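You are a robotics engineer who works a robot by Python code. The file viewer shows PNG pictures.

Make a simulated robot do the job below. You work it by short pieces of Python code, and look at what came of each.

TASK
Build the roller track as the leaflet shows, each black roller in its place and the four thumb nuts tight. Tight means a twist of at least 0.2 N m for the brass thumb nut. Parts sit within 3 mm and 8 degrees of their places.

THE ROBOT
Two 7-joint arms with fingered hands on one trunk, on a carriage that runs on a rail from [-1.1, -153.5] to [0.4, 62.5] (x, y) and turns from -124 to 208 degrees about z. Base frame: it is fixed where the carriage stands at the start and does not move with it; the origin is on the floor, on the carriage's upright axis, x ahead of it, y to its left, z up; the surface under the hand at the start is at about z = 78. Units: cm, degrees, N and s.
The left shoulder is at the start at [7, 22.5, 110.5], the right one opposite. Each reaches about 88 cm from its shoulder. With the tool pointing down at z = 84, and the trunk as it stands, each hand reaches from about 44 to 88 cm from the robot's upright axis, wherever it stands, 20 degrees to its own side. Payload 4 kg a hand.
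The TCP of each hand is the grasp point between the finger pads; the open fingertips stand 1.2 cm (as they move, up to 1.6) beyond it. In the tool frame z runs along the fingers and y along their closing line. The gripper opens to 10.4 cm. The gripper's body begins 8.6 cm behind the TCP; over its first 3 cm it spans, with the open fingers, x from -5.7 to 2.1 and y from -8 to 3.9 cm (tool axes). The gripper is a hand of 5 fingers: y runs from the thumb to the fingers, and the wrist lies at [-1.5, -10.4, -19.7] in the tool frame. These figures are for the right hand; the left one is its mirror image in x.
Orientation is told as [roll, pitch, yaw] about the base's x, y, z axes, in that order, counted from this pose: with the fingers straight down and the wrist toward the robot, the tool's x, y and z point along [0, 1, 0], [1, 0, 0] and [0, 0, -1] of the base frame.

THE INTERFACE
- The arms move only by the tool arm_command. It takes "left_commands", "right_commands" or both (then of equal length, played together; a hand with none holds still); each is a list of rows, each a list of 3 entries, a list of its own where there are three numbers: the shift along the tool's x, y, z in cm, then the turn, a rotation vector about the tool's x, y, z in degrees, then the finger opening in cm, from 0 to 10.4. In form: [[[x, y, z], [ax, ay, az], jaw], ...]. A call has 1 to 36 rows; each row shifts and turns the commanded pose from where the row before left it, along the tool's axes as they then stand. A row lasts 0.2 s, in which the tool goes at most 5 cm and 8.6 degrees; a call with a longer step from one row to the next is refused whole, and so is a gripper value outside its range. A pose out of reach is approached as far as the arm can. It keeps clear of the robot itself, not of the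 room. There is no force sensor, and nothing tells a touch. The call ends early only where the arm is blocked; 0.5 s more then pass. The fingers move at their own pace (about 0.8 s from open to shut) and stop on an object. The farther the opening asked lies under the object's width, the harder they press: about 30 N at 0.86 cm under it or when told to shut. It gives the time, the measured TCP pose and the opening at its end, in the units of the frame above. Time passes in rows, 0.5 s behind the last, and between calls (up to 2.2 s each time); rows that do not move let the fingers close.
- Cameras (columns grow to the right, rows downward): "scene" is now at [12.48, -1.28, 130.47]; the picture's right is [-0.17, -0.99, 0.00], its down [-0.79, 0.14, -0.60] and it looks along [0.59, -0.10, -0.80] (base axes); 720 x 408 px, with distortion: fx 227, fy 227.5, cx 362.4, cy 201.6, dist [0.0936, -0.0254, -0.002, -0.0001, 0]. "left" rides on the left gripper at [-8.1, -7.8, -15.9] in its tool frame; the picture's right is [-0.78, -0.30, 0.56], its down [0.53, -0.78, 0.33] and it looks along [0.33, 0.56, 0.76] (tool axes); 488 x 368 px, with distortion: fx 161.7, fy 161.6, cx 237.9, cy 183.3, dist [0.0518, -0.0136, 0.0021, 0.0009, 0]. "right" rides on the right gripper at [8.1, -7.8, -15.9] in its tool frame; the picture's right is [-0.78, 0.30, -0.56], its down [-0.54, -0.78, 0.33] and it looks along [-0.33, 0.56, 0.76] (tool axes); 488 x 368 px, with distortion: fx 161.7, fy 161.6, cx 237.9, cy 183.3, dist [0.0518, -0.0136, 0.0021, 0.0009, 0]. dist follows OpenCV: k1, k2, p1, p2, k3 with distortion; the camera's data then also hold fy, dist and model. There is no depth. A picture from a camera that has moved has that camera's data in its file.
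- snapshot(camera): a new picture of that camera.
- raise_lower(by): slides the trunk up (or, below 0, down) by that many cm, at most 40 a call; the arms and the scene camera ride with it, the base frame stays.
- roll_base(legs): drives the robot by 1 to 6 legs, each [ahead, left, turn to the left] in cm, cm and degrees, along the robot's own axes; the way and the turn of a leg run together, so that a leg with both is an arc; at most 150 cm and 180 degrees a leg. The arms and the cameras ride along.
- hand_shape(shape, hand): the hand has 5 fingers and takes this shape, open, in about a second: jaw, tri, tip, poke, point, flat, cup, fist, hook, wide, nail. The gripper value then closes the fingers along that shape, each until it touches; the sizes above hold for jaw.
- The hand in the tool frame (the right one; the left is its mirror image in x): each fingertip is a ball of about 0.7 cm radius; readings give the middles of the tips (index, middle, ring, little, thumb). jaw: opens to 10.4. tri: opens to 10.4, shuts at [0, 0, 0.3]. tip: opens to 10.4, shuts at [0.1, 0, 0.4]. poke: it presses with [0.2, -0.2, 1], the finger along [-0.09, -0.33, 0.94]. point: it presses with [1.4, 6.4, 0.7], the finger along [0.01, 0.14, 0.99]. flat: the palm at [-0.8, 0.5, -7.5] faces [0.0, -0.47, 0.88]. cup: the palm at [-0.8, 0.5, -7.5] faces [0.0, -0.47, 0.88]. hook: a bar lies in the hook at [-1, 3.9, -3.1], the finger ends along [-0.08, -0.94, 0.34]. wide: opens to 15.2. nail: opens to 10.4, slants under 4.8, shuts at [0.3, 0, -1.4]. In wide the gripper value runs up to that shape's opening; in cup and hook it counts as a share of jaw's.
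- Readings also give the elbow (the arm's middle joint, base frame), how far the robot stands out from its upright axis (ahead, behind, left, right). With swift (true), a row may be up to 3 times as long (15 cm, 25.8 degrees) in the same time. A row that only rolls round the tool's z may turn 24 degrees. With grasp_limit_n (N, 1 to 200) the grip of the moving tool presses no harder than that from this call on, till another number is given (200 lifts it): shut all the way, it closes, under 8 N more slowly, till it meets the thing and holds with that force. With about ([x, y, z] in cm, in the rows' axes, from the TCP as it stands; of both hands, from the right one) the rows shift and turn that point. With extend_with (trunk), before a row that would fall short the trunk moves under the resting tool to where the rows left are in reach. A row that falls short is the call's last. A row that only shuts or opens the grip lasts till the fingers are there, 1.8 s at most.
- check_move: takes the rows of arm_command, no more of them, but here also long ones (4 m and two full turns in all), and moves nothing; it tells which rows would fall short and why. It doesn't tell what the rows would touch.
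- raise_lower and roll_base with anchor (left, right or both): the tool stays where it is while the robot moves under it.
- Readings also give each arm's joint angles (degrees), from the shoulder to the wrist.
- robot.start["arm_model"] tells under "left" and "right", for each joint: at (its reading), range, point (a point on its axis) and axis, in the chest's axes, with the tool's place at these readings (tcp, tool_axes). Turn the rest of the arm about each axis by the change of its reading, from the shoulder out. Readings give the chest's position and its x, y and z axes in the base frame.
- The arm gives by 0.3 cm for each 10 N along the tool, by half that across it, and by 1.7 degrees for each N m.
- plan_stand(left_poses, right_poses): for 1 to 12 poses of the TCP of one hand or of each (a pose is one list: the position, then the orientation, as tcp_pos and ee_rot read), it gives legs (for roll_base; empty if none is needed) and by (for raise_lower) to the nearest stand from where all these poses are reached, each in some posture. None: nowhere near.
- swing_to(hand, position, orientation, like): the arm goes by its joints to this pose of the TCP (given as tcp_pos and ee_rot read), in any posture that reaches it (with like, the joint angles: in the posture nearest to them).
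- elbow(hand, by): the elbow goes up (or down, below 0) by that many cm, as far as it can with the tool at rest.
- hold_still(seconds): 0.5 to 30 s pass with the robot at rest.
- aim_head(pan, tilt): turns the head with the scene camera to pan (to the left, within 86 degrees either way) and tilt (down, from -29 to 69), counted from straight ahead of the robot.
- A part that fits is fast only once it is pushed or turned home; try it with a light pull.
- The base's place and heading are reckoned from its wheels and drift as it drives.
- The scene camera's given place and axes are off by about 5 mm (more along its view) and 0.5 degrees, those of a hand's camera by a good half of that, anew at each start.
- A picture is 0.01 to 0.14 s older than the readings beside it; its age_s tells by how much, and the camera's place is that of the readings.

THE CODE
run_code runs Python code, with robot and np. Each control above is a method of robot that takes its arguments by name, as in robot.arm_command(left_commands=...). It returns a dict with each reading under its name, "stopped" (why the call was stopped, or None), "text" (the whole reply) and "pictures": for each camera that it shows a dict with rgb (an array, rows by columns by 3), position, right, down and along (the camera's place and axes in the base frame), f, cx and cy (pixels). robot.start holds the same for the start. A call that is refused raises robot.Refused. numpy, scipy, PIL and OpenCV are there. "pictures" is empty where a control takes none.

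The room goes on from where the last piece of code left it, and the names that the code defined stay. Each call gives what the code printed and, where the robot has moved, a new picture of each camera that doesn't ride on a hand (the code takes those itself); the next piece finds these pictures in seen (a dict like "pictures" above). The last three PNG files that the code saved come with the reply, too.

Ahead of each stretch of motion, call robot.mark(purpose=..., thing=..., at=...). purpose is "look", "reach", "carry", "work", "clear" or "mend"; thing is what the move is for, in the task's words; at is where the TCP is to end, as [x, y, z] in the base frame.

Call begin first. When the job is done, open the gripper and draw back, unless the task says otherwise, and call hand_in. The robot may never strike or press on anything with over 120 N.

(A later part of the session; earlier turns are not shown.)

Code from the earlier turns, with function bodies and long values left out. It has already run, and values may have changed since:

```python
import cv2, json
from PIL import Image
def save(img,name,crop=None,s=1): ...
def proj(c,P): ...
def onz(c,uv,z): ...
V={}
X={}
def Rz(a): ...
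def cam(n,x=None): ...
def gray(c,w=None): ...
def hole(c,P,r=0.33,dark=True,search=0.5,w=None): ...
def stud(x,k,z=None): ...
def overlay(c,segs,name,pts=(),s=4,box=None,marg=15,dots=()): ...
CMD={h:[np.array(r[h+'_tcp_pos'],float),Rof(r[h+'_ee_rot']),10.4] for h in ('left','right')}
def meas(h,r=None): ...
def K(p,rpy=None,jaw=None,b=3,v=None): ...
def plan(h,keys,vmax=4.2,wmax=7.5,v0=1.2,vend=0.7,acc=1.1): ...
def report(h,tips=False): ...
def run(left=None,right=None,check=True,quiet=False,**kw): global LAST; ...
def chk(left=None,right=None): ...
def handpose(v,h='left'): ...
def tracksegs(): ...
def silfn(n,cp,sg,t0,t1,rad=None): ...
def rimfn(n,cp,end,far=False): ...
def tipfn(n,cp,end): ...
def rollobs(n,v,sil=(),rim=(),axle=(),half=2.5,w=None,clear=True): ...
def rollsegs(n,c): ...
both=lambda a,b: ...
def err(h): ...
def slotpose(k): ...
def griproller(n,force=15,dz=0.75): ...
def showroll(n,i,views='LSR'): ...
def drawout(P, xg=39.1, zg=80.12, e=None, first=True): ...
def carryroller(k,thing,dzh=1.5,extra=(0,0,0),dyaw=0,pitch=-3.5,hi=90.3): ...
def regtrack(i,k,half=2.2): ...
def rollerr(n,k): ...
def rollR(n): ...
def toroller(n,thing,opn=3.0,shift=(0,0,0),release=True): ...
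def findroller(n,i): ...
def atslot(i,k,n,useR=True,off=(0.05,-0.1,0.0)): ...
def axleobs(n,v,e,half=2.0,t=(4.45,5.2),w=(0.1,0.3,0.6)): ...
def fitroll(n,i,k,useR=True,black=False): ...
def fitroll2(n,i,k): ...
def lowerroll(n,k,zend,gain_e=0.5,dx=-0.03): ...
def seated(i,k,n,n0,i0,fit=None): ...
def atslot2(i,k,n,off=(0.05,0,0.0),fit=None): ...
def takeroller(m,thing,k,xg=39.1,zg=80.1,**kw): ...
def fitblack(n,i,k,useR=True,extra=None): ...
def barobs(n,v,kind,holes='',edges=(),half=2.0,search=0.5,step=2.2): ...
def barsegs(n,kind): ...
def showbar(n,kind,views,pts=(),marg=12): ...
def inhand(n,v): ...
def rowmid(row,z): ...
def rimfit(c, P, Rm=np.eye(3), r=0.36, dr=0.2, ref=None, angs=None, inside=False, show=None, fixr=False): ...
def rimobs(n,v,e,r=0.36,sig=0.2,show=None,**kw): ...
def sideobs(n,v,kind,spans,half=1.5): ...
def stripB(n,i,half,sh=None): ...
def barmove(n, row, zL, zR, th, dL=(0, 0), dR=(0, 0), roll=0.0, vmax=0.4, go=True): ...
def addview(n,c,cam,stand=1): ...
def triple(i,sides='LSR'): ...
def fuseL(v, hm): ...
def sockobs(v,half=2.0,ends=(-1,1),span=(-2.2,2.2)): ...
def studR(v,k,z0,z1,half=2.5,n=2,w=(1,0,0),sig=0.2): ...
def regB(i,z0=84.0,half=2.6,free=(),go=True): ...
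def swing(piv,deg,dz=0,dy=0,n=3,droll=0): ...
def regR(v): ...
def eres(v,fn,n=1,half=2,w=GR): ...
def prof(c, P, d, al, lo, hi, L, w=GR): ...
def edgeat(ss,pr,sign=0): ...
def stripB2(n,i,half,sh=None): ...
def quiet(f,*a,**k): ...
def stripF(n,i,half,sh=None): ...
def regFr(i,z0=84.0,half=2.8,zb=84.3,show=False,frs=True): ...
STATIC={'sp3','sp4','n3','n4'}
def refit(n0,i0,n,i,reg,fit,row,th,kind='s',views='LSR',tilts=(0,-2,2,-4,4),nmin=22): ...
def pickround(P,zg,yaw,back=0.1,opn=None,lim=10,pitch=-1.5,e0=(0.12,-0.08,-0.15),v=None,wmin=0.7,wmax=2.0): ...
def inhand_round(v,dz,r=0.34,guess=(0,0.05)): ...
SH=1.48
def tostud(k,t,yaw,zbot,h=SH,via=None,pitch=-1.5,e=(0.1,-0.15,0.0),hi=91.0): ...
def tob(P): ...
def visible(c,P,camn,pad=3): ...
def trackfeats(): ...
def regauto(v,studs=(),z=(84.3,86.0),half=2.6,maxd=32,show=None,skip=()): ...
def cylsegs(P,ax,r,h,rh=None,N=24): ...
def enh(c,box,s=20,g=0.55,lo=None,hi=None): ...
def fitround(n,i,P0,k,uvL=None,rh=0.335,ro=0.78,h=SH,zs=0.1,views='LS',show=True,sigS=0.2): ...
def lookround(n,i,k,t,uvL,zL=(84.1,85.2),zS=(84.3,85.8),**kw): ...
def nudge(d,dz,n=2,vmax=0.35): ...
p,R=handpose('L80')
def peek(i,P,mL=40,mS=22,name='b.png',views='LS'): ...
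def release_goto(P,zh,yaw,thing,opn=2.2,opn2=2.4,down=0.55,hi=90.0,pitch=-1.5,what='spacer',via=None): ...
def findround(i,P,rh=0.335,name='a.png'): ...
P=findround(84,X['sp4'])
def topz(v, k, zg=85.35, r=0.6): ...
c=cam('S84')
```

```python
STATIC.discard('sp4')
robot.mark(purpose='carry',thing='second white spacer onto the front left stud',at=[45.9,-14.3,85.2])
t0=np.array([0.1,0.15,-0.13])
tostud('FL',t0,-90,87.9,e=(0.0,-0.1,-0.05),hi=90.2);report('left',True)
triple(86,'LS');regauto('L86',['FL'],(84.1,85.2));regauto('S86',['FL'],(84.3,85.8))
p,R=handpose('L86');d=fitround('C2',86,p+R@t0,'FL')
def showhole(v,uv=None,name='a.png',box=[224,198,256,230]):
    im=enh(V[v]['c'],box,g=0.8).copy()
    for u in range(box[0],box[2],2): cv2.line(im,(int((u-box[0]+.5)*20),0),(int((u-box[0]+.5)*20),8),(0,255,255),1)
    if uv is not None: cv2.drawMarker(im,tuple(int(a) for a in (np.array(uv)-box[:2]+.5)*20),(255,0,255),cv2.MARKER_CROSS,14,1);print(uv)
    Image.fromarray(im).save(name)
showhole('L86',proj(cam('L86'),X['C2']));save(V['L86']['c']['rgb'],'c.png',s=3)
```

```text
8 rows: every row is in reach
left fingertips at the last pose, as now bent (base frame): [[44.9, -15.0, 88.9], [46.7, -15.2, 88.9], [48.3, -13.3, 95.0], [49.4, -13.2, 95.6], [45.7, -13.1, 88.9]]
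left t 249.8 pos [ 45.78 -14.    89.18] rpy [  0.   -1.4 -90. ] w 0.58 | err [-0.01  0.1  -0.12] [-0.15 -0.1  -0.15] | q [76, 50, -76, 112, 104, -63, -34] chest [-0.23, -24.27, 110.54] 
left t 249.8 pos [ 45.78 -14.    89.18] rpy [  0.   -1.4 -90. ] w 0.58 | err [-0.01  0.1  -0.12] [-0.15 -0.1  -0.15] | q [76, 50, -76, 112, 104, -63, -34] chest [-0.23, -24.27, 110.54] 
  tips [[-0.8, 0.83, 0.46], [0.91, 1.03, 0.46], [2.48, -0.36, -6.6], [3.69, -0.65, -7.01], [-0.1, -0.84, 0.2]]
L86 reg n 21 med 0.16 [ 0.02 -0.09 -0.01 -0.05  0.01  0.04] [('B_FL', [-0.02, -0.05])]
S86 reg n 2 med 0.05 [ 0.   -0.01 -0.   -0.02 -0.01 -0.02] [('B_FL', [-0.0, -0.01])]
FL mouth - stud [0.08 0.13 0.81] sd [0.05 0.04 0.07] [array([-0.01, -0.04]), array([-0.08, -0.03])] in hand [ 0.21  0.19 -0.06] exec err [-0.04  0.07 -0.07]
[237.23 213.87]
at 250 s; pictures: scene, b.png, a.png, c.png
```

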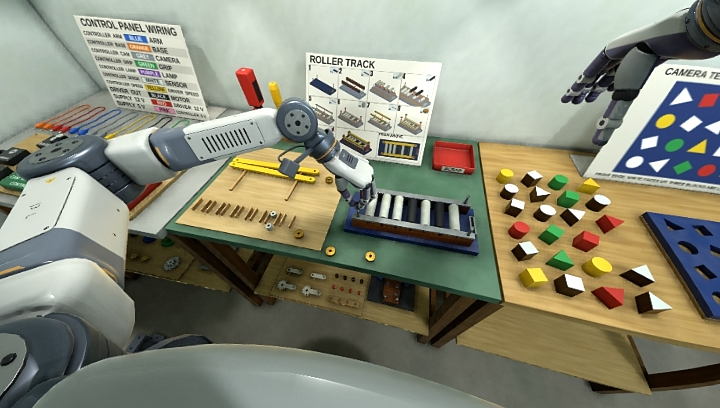

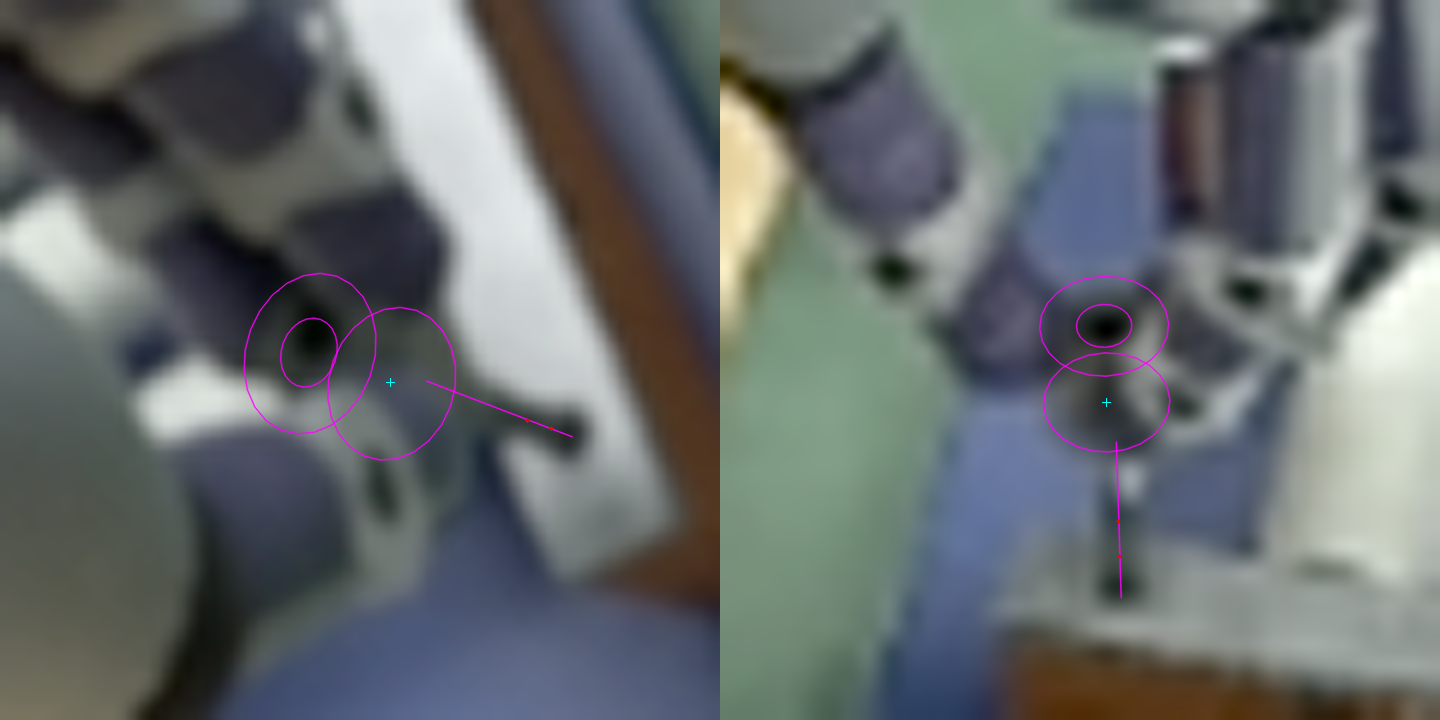

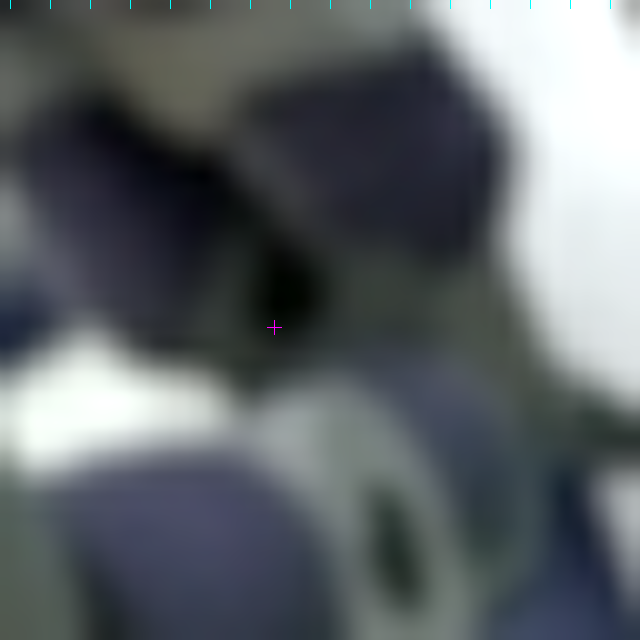

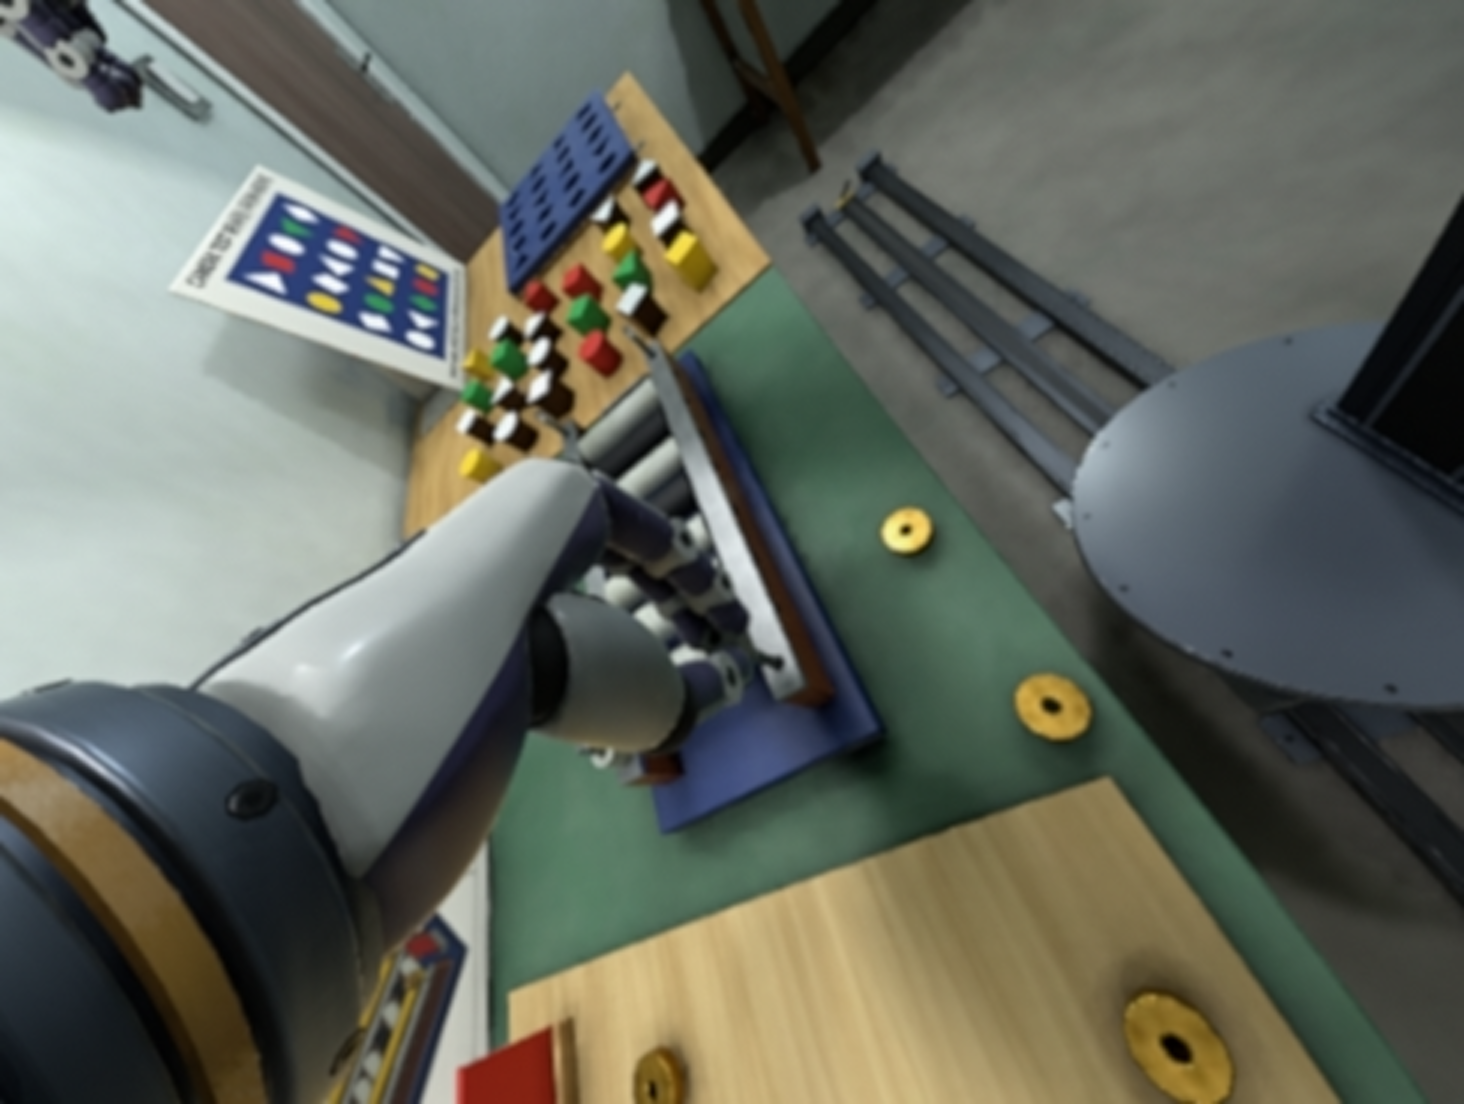

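```python
UV=[237.8,212.4]
p,R=handpose('L86');d=fitround('C2',86,p+R@t0,'FL',UV,show=False);IHT=R.T@(X['C2']-p)
nudge(-d,0.4-d[2])
d=lookround('C2b',87,'FL',IHT,UV);showhole('L87',UV)
```

```text
blob [237.27 213.85] used [237.8 212.4]
FL mouth - stud [-0.1   0.06  0.89] sd [0.05 0.04 0.07] [array([-0.01,  0.01]), array([0.01, 0.02])] in hand [ 0.03  0.27 -0.15] exec err [-0.04  0.07 -0.08]
left t 250.7 pos [ 46.09 -14.28  88.74] rpy [  0.1  -1.4 -89.9] w 0.58 | err [ 0.2  -0.12 -0.06] [-0.15 -0.2  -0.05] | q [76, 50, -76, 111, 103, -63, -35] chest [-0.23, -24.27, 110.54] 
L87 reg n 22 med 0.21 [ 0.08  0.01 -0.04  0.02 -0.    0.05] [('B_FL', [0.11, -0.12])]
S87 reg n 2 med 0.37 [ 0.   -0.01  0.   -0.02 -0.01 -0.02] [('B_FL', [0.05, -0.06])]
blob [237.54 213.46] used [237.8 212.4]
FL mouth - stud [ 0.17 -0.21  0.37] sd [0.05 0.04 0.07] [array([-0.02, -0.03]), array([-0.08, -0.03])] in hand [ 0.02  0.33 -0.07] exec err [ 0.16 -0.07 -0.03]
[237.8, 212.4]
at 251 s; pictures: scene, b.png, a.png
```

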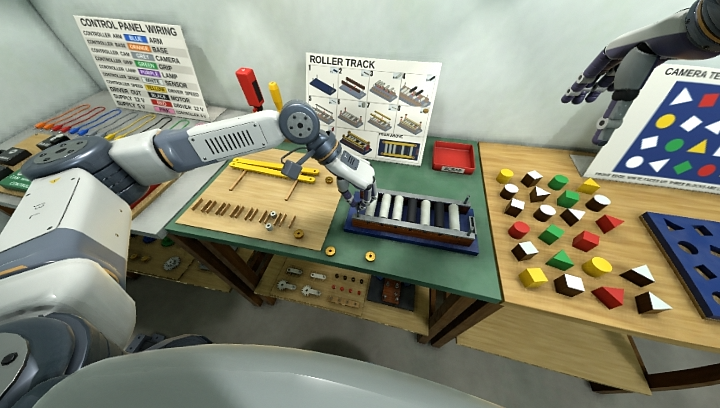

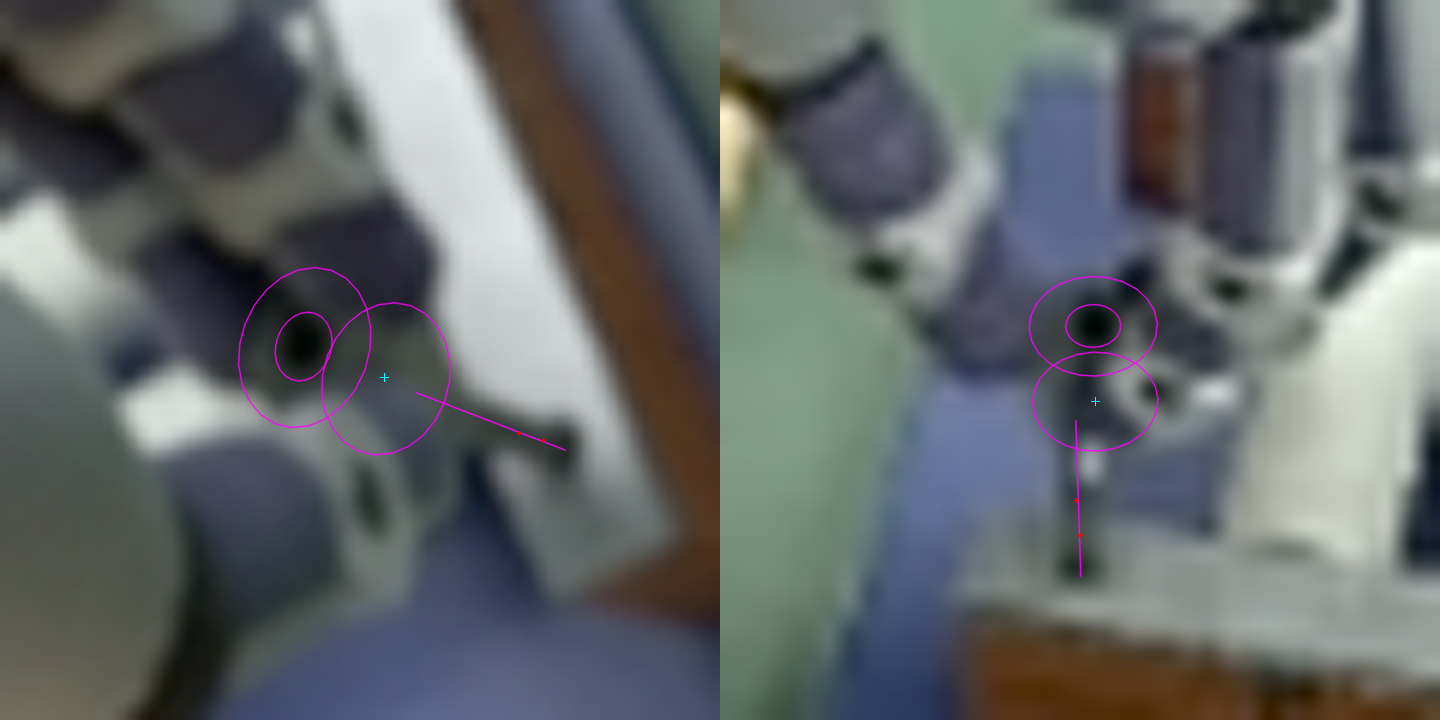

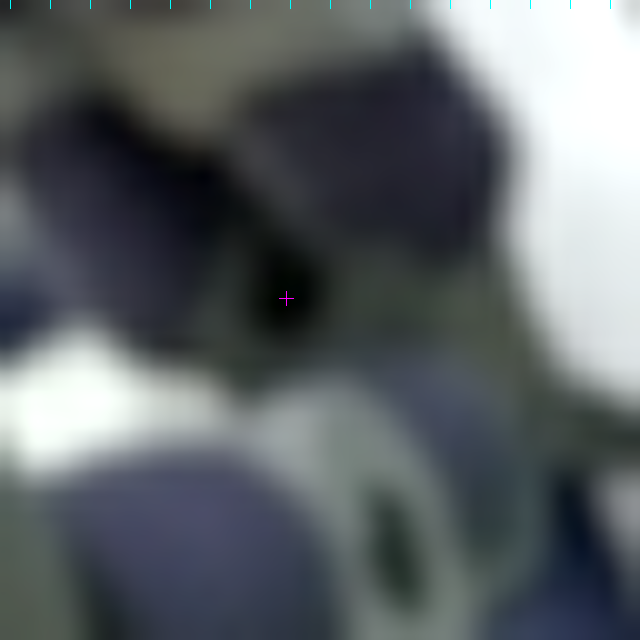

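```python
nudge([-0.16,0.18],-0.12)
d=lookround('C2c',88,'FL',IHT,UV)
```

```text
left t 251.3 pos [ 45.84 -14.06  88.52] rpy [  0.1  -1.4 -89.9] w 0.45 | err [ 0.11 -0.08 -0.16] [-0.15 -0.2  -0.05] | q [76, 50, -76, 111, 103, -63, -35] chest [-0.24, -24.26, 110.54] 
L88 reg n 21 med 0.19 [-0.06  0.03 -0.05 -0.    0.01  0.  ] [('B_FL', [0.06, -0.08])]
S88 reg n 2 med 0.37 [ 0.   -0.01 -0.   -0.01 -0.   -0.01] [('B_FL', [0.05, -0.06])]
blob [237.87 213.26] used [237.8 212.4]
FL mouth - stud [-0.03  0.01  0.3 ] sd [0.05 0.04 0.07] [array([0.01, 0.03]), array([0.06, 0.02])] in hand [-0.02  0.26 -0.2 ] exec err [ 0.15 -0.11 -0.1 ]
at 251 s; pictures: scene, b.png
```

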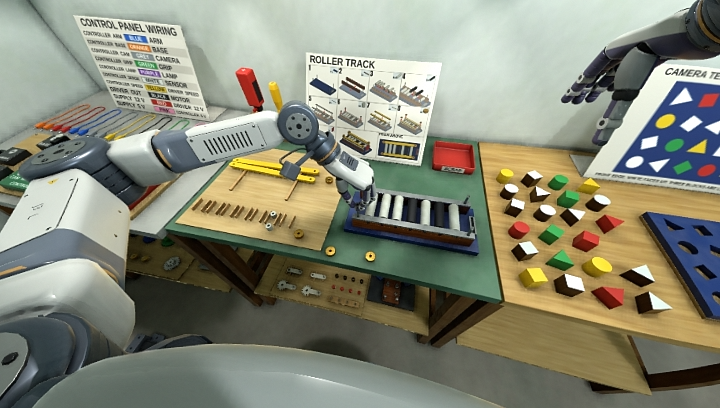

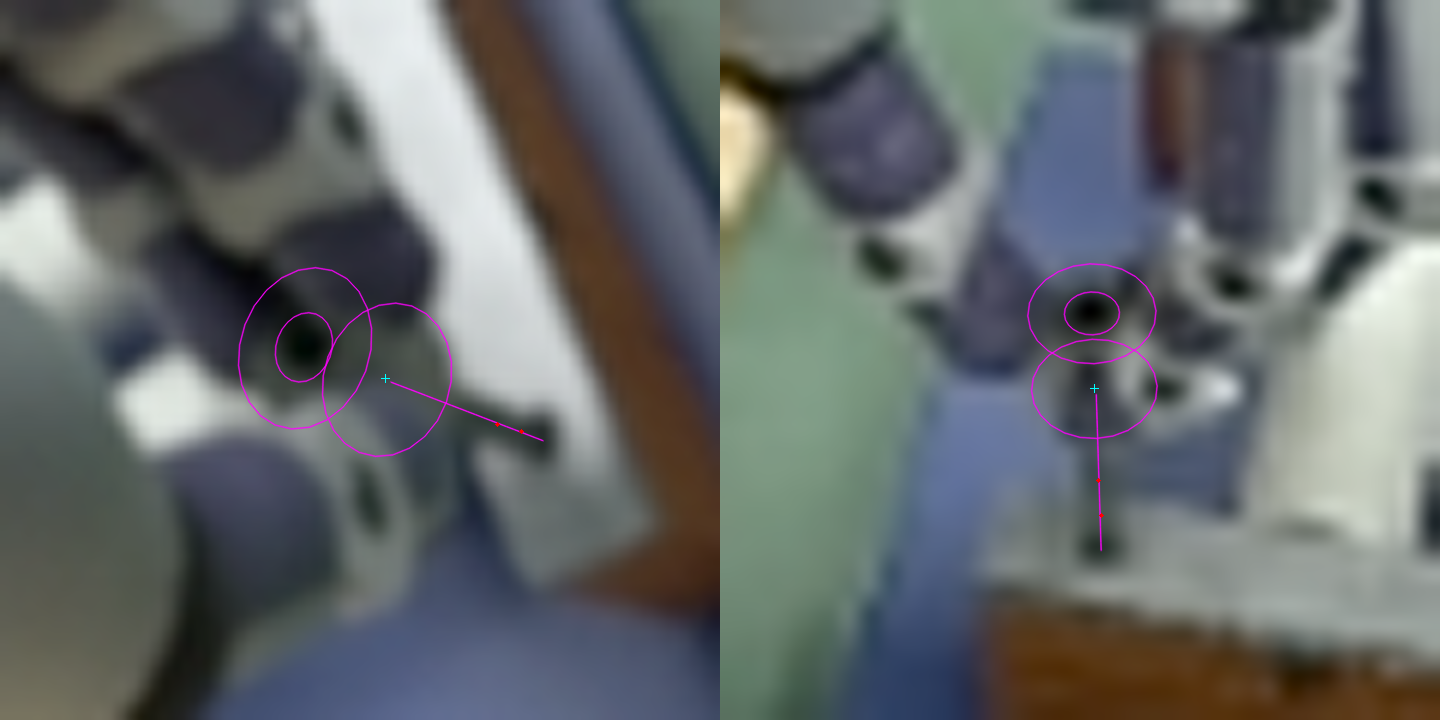

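```python
nudge([0.02,0.0],-1.0,vmax=0.25)
assert err('left')[2]<0.12
nudge([0,0],-1.5,vmax=0.4)
triple(89,'LS');peek(89,stud(X,'FL',85.5),mL=30,mS=18)
```

```text
left t 252.5 pos [ 45.86 -14.06  87.64] rpy [  0.1  -1.4 -89.9] w 0.38 | err [ 0.11 -0.08 -0.04] [-0.15 -0.2  -0.05] | q [76, 50, -79, 111, 103, -61, -36] chest [-0.21, -24.26, 110.3] 
left t 253.9 pos [ 45.81 -14.05  86.11] rpy [  0.1  -1.4 -89.9] w 0.36 | err [ 0.06 -0.07 -0.07] [-0.15 -0.2  -0.05] | q [75, 50, -79, 111, 102, -60, -36] chest [-0.18, -24.24, 110.3]
at 254 s; pictures: scene, b.png
```

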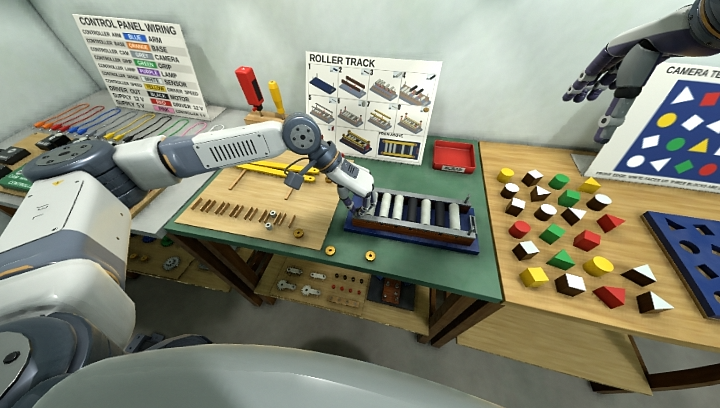

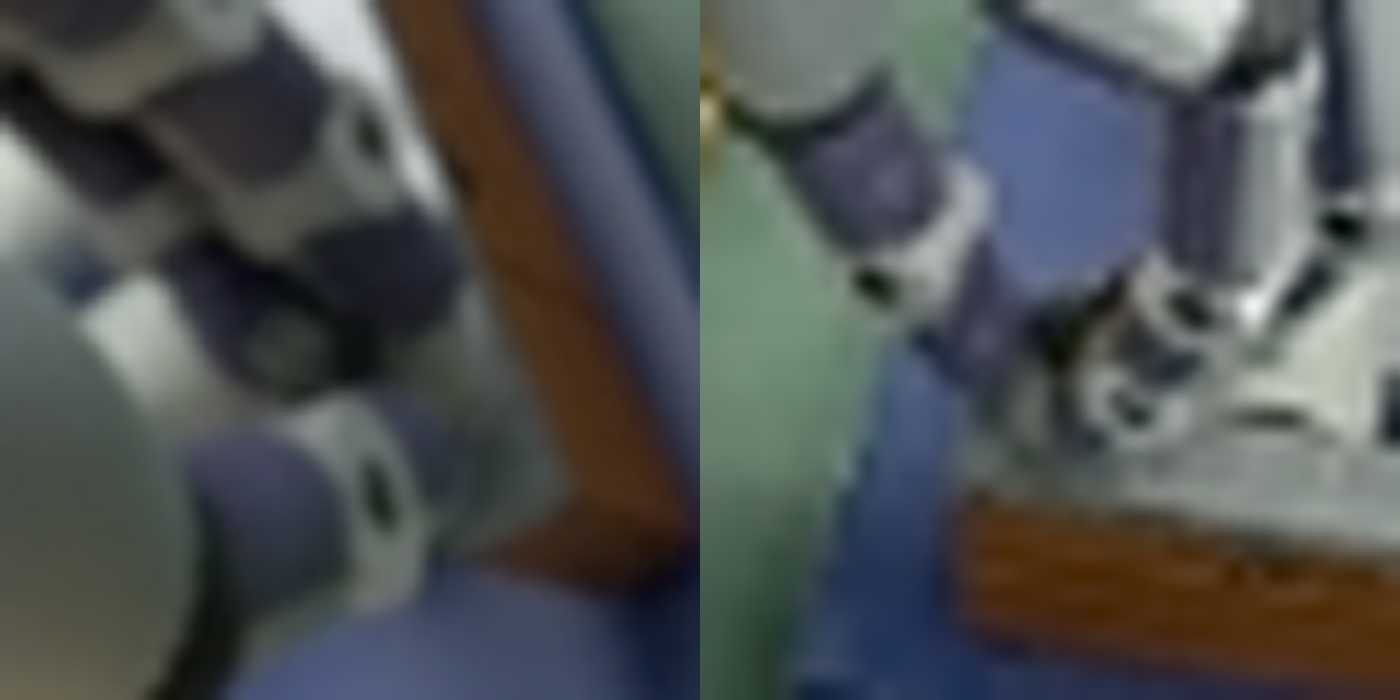

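```python
release_goto([40.35,9.13,80.35],82.5,-105,'third white spacer',opn=2.0,opn2=2.0,down=0.9)
P=findround(90,[40.47,9.13,80.35]);overlay(cam('S90'),cylsegs(stud(X,'BL',85.35),np.array([0,0,1.]),0.78,SH,0.335)+cylsegs(stud(X,'FL',85.35),np.array([0,0,1.]),0.78,SH,0.335),'b.png',[stud(X,'BL',87.15),stud(X,'FL',87.15)],s=18,marg=8)
print(topz('S90','BL'),topz('S90','FL'))
```

```text
11 rows: every row is in reach
left fingertips at the last pose, as now bent (base frame): [[39.1, 7.7, 82.1], [40.8, 7.3, 82.1], [43.0, 9.2, 88.1], [44.2, 9.0, 88.7], [40.9, 10.9, 82.1]]
left t 258.3 pos [40.26  9.03 82.58] rpy [   0.4   -1.8 -105.5] w 2.02 | err [ 0.01 -0.18 -0.02] [-0.37 -0.21 -0.49] | q [67, 78, -78, 104, 122, -76, -88] chest [-0.0, -24.19, 110.14] 
old [40.47  9.13 80.35] L blob [40.44  9.18 80.35] L rim [40.44  9.18 80.35] 0.283 0.031 S [39.99  9.28 80.35]
85.75 85.55
at 258 s; pictures: scene, a.png, b.png
```

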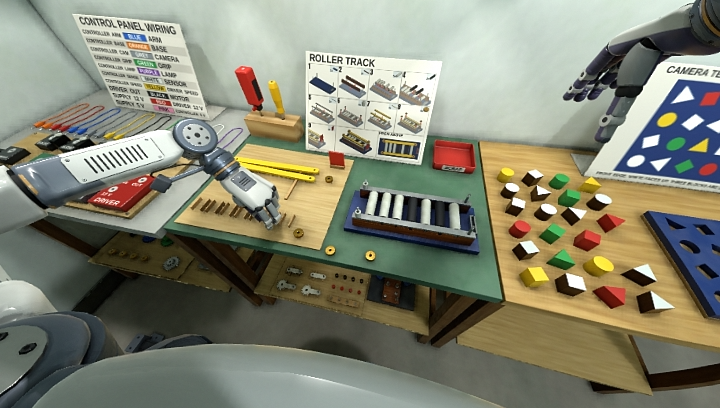

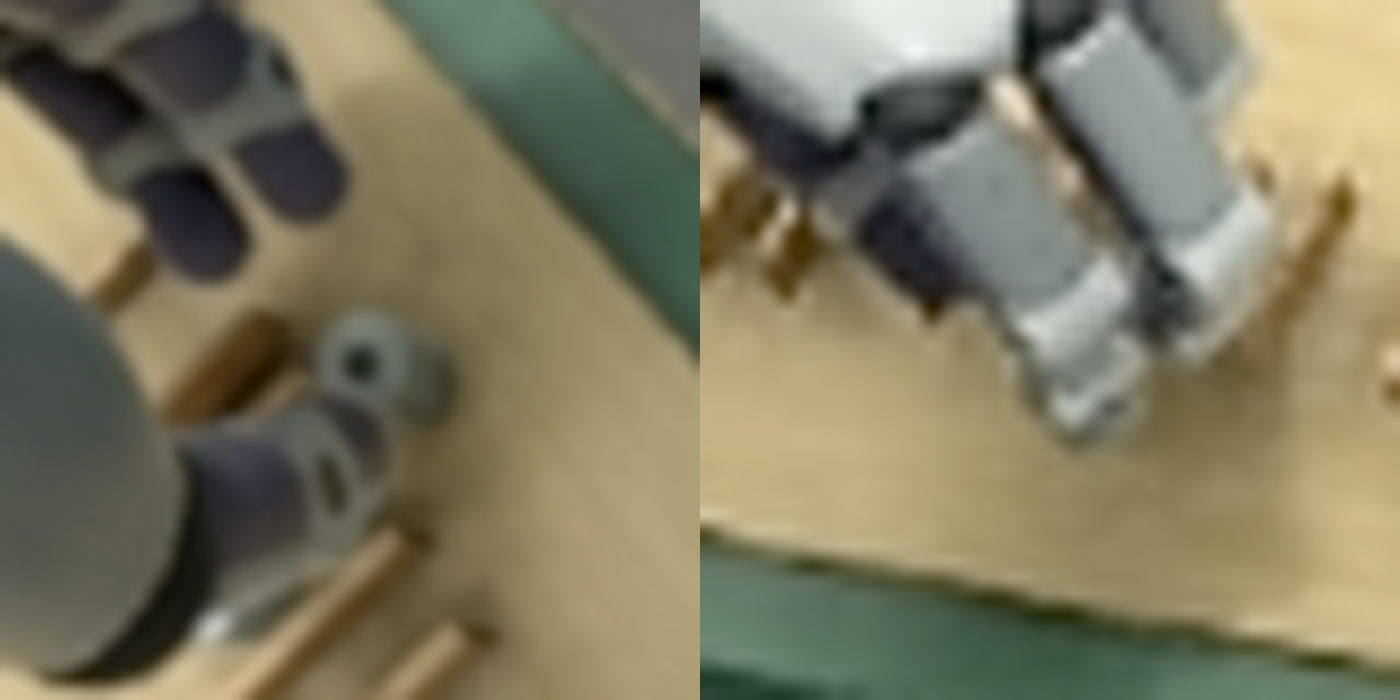

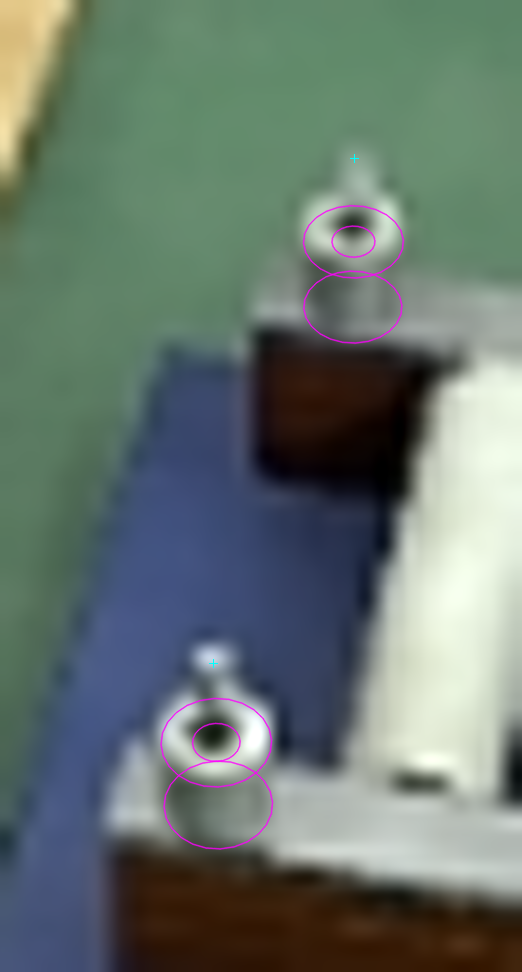

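```python
pickround([40.36,9.18],80.05,-104,back=0.1,v='L90',lim=7,e0=(0.13,-0.12,-0.12),wmin=0.4)
triple(91,'LS');showhole('L91',name='c.png')
robot.mark(purpose='carry',thing='third white spacer onto the front right stud',at=[46.2,-41.3,85.2])
t0=np.array([0.05,0.2,-0.3])
tostud('FR',t0,-125,87.9,h=1.55,e=(0.13,-0.12,-0.05),hi=90.8);report('left',True)
SH=1.55
triple(92);regauto('L92',['FR'],(84.1,85.2));regauto('S92',['FR'],(84.3,85.4))
p,R=handpose('L92');d=fitround('C3',92,p+R@t0,'FR',h=SH);showhole('L92',proj(cam('L92'),X['C3']))
```

```text
e [ 0.02 -0.18 -0.01]
left t 259.3 pos [40.32  9.31 80.05] rpy [  -0.1   -1.3 -104.2] w 2.02 | err [ 0.01 -0.12 -0.06] [-0.03 -0.05 -0.35] | q [65, 77, -79, 102, 121, -74, -89] chest [-0.02, -24.19, 110.14] 
left t 260.5 pos [40.31  9.3  80.06] rpy [  -0.1   -1.5 -104.1] w 0.67 | err [-0.   -0.13 -0.05] [-0.23 -0.   -0.25] | q [65, 77, -79, 102, 121, -74, -89] chest [-0.02, -24.2, 110.14] 
  tips [[-0.94, 1.28, 0.42], [0.89, 1.04, 0.41], [2.46, -0.73, -5.64], [3.57, -0.81, -6.38], [-0.02, -0.96, 0.36]]
20 rows: every row is in reach
left fingertips at the last pose, as now bent (base frame): [[44.7, -41.5, 88.9], [46.2, -42.5, 88.9], [48.6, -41.8, 94.9], [49.6, -42.3, 95.6], [46.7, -40.2, 88.9]]
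left t 265.0 pos [ 46.05 -41.14  89.1 ] rpy [  -0.1   -1.6 -124.8] w 0.5 | err [-0.08 -0.14 -0.09] [-0.27  0.04  0.05] | q [81, 0, -81, 70, 111, -74, -59] chest [-0.16, -24.36, 110.34] 
left t 265.0 pos [ 46.05 -41.14  89.1 ] rpy [  -0.1   -1.6 -124.8] w 0.5 | err [-0.08 -0.14 -0.09] [-0.27  0.04  0.05] | q [81, 0, -81, 70, 111, -74, -59] chest [-0.16, -24.36, 110.34] 
  tips [[-0.79, 1.08, 0.41], [0.84, 1.04, 0.39], [2.54, -0.44, -6.48], [3.73, -0.5, -7.06], [-0.02, -0.96, 0.36]]
L92 reg n 22 med 0.47 [-0.05  0.02 -0.09  0.04 -0.01  0.02] [('B_FR', [-0.03, -0.07])]
S92 reg n 2 med 0.6 [ 0.01  0.01  0.    0.03 -0.02  0.03] [('B_FR', [-0.08, 0.1])]
FR mouth - stud [-0.13  0.02  0.8 ] sd [0.03 0.05 0.07] [array([-0.01, -0.01]), array([-0.02, -0.01])] in hand [-0.03  0.3  -0.28] exec err [ 0.12 -0.06 -0.14]
[237.37 212.59]
at 265 s; pictures: scene, c.png, b.png, a.png
```

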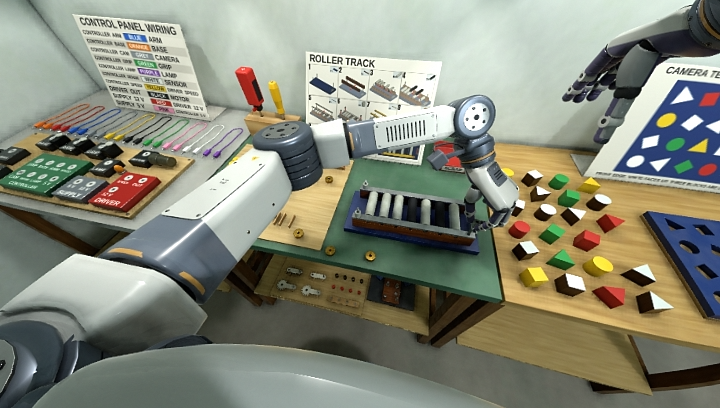

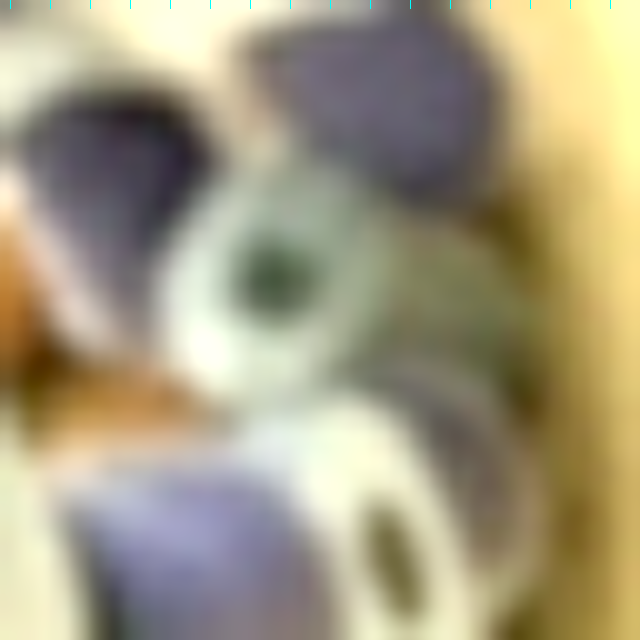

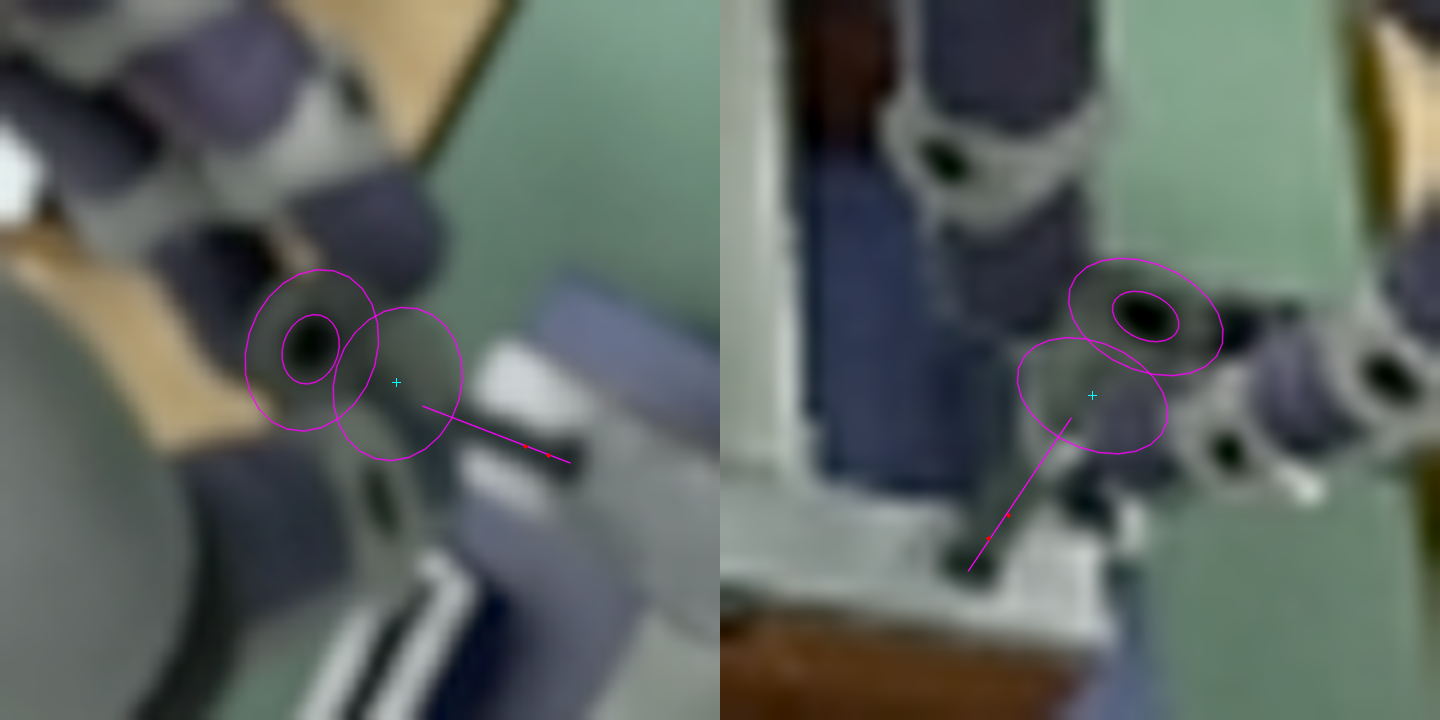

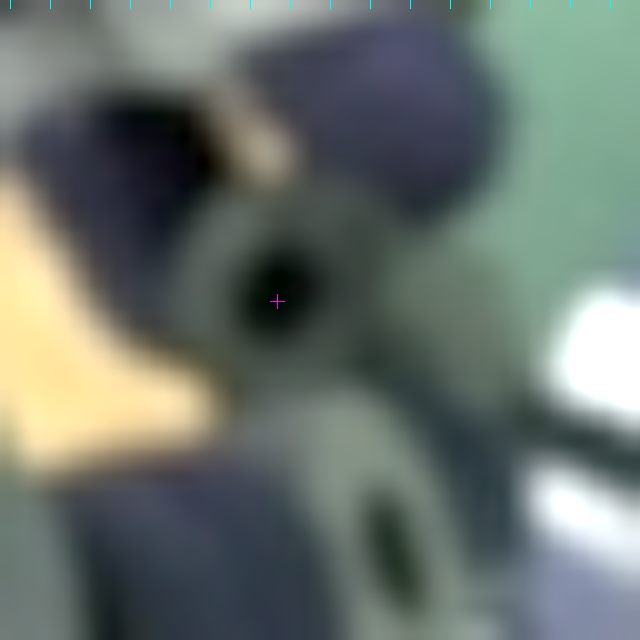

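```python
UV=[237.45,212.2]
p,R=handpose('L92');d=fitround('C3',92,p+R@t0,'FR',UV,h=SH,show=False);IHT=R.T@(X['C3']-p)
nudge(-d,0.42-d[2])
d=lookround('C3b',93,'FR',IHT,UV,h=SH,zS=(84.3,85.4))
```

```text
blob [237.24 212.59] used [237.45 212.2 ]
FR mouth - stud [-0.17  0.02  0.81] sd [0.03 0.05 0.07] [array([-0.01,  0.  ]), array([-0.01,  0.01])] in hand [-0.06  0.33 -0.3 ] exec err [ 0.12 -0.06 -0.14]
left t 265.8 pos [ 46.17 -41.11  88.84] rpy [  -0.1   -1.6 -124.9] w 0.5 | err [-0.13 -0.1   0.04] [-0.27  0.04 -0.05] | q [81, 0, -81, 70, 111, -74, -59] chest [-0.15, -24.35, 110.34] 
L93 reg n 23 med 0.45 [ 0.01 -0.   -0.07  0.03 -0.01 -0.04] [('B_FR', [-0.04, -0.08])]
S93 reg n 2 med 0.6 [ 0.01  0.01 -0.    0.02 -0.01  0.02] [('B_FR', [-0.08, 0.1])]
blob [237.35 212.39] used [237.45 212.2 ]
FR mouth - stud [-0.11  0.06  0.55] sd [0.03 0.05 0.07] [array([-0.  ,  0.01]), array([0.01, 0.03])] in hand [-0.08  0.28 -0.32] exec err [-0.   -0.05 -0.02]
at 266 s; pictures: scene, b.png
```

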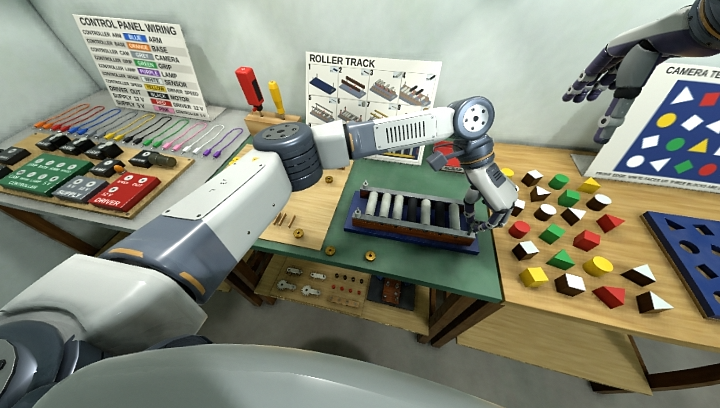

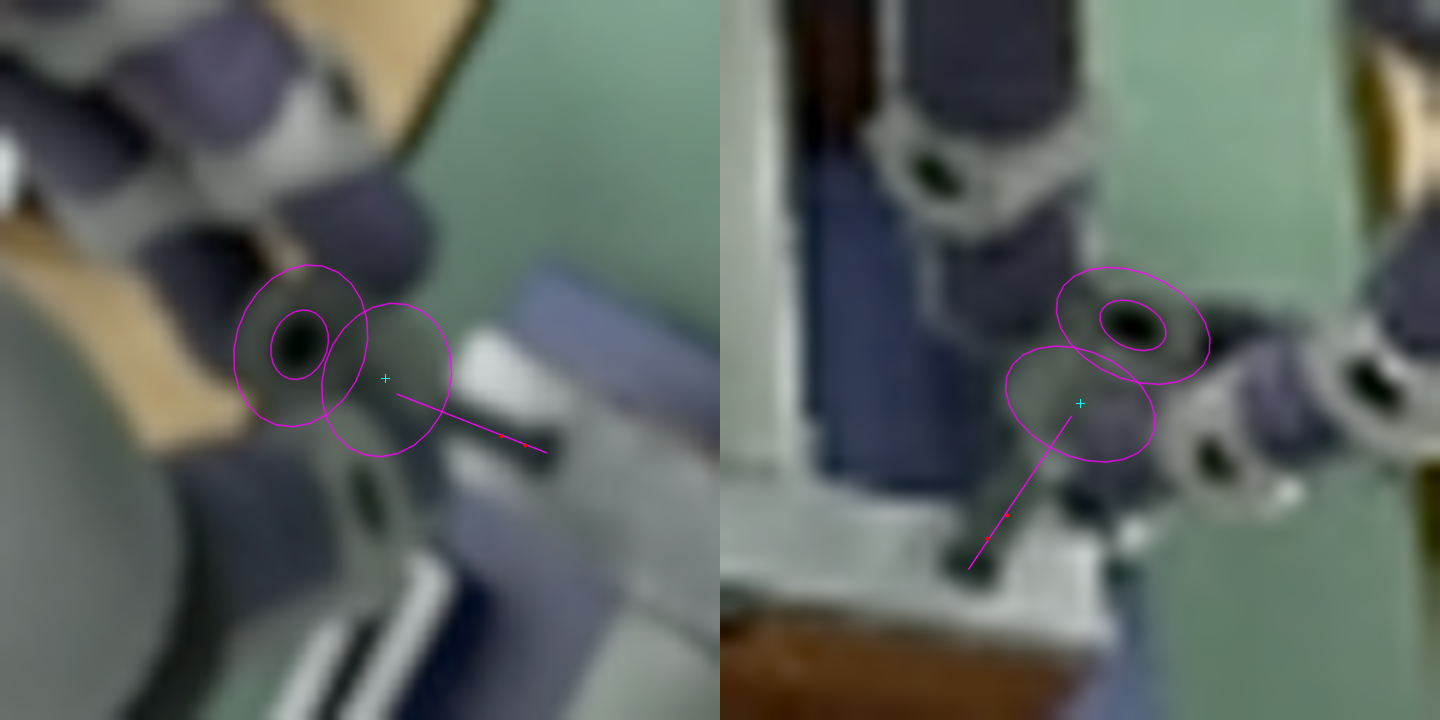

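```python
nudge([0.09,-0.05],-1.1,vmax=0.25)
d=lookround('C3c',94,'FR',IHT,UV,h=SH,zL=(84.0,84.6),zS=(84.2,85.0))
```

```text
left t 267.5 pos [ 46.4  -41.23  87.64] rpy [  -0.1   -1.6 -124.9] w 0.5 | err [ 0.01 -0.17 -0.06] [-0.27  0.04 -0.05] | q [80, -1, -81, 69, 110, -74, -60] chest [-0.16, -24.35, 110.34] 
L94 reg n 20 med 0.26 [ 0.11 -0.01 -0.08  0.01 -0.02  0.08] [('B_FR', [0.28, -0.04])]
S94 reg n 2 med 0.03 [ 0.    0.01 -0.    0.01 -0.01  0.01] [('B_FR', [0.01, 0.0])]
blob [237.35 212.39] used [237.45 212.2 ]
FR mouth - stud [ 0.1  -0.06 -0.61] sd [0.03 0.05 0.07] [array([-0.01,  0.01]), array([-0.  ,  0.04])] in hand [-0.1   0.27 -0.32] exec err [ 0.13 -0.14 -0.09]
at 268 s; pictures: scene, b.png
```

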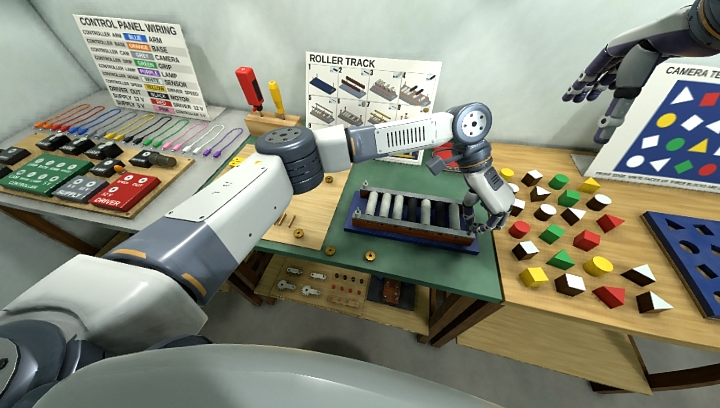

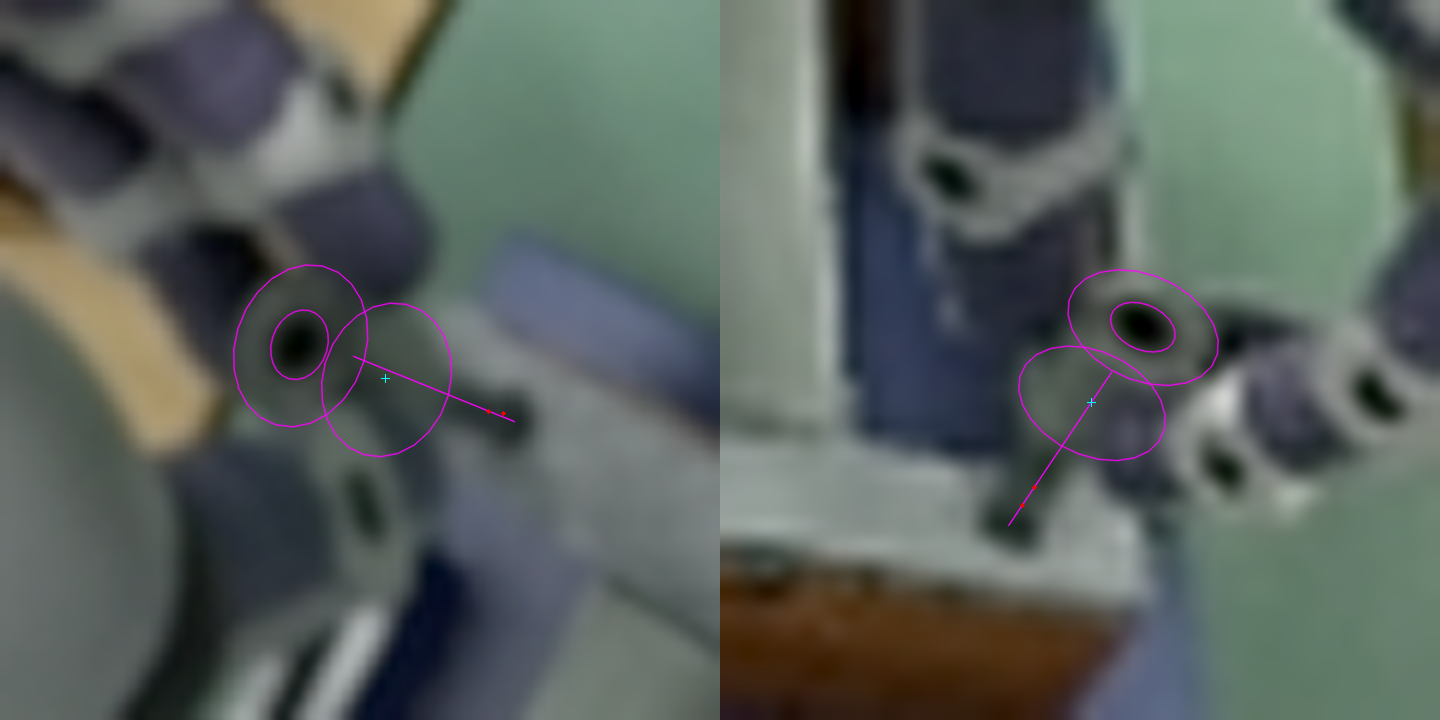

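```python
nudge([-0.07,0.04],-1.55,vmax=0.35)
assert err('left')[2]<0.15
triple(95,'LS');peek(95,stud(X,'FR',85.5),mL=30,mS=18,name='c.png')
release_goto([45.1,9.78,80.35],82.6,0,'fourth white spacer',opn=2.0,opn2=3.3,down=0.9,hi=90.5,via=[K([45.0,-8,90.5],[0,-1.5,-35],None,b=5)])
P=findround(96,[44.45,9.8,80.35]);overlay(cam('S96'),cylsegs(stud(X,'FR',85.5),np.array([0,0,1.]),0.78,SH,0.335),'b.png',[stud(X,'FR',87.15)],s=18,marg=12)
print(topz('S96','FR'))
```

```text
left t 269.2 pos [ 46.27 -41.29  86.13] rpy [  -0.1   -1.6 -124.8] w 0.5 | err [-0.05 -0.27 -0.02] [-0.27  0.04  0.05] | q [79, -1, -82, 69, 109, -73, -61] chest [-0.15, -24.34, 110.34] 
23 rows: every row is in reach
left fingertips at the last pose, as now bent (base frame): [[46.8, 8.9, 82.2], [46.8, 10.7, 82.2], [44.4, 12.3, 88.3], [44.2, 13.5, 88.9], [43.3, 9.8, 82.2]]
left t 276.0 pos [45.12  9.45 82.69] rpy [-0.4 -1.3 -0.2] w 3.08 | err [ 0.12 -0.41 -0.01] [-0.5   0.2  -0.21] | q [69, 86, -86, 130, 44, -53, 60] chest [-0.17, -24.22, 110.88] 
old [44.45  9.8  80.35] L blob [44.43  9.58 80.35] L rim [44.42  9.61 80.35] 0.308 0.026 S [44.53  9.7  80.35]
85.6
at 276 s; pictures: scene, c.png, a.png, b.png
```

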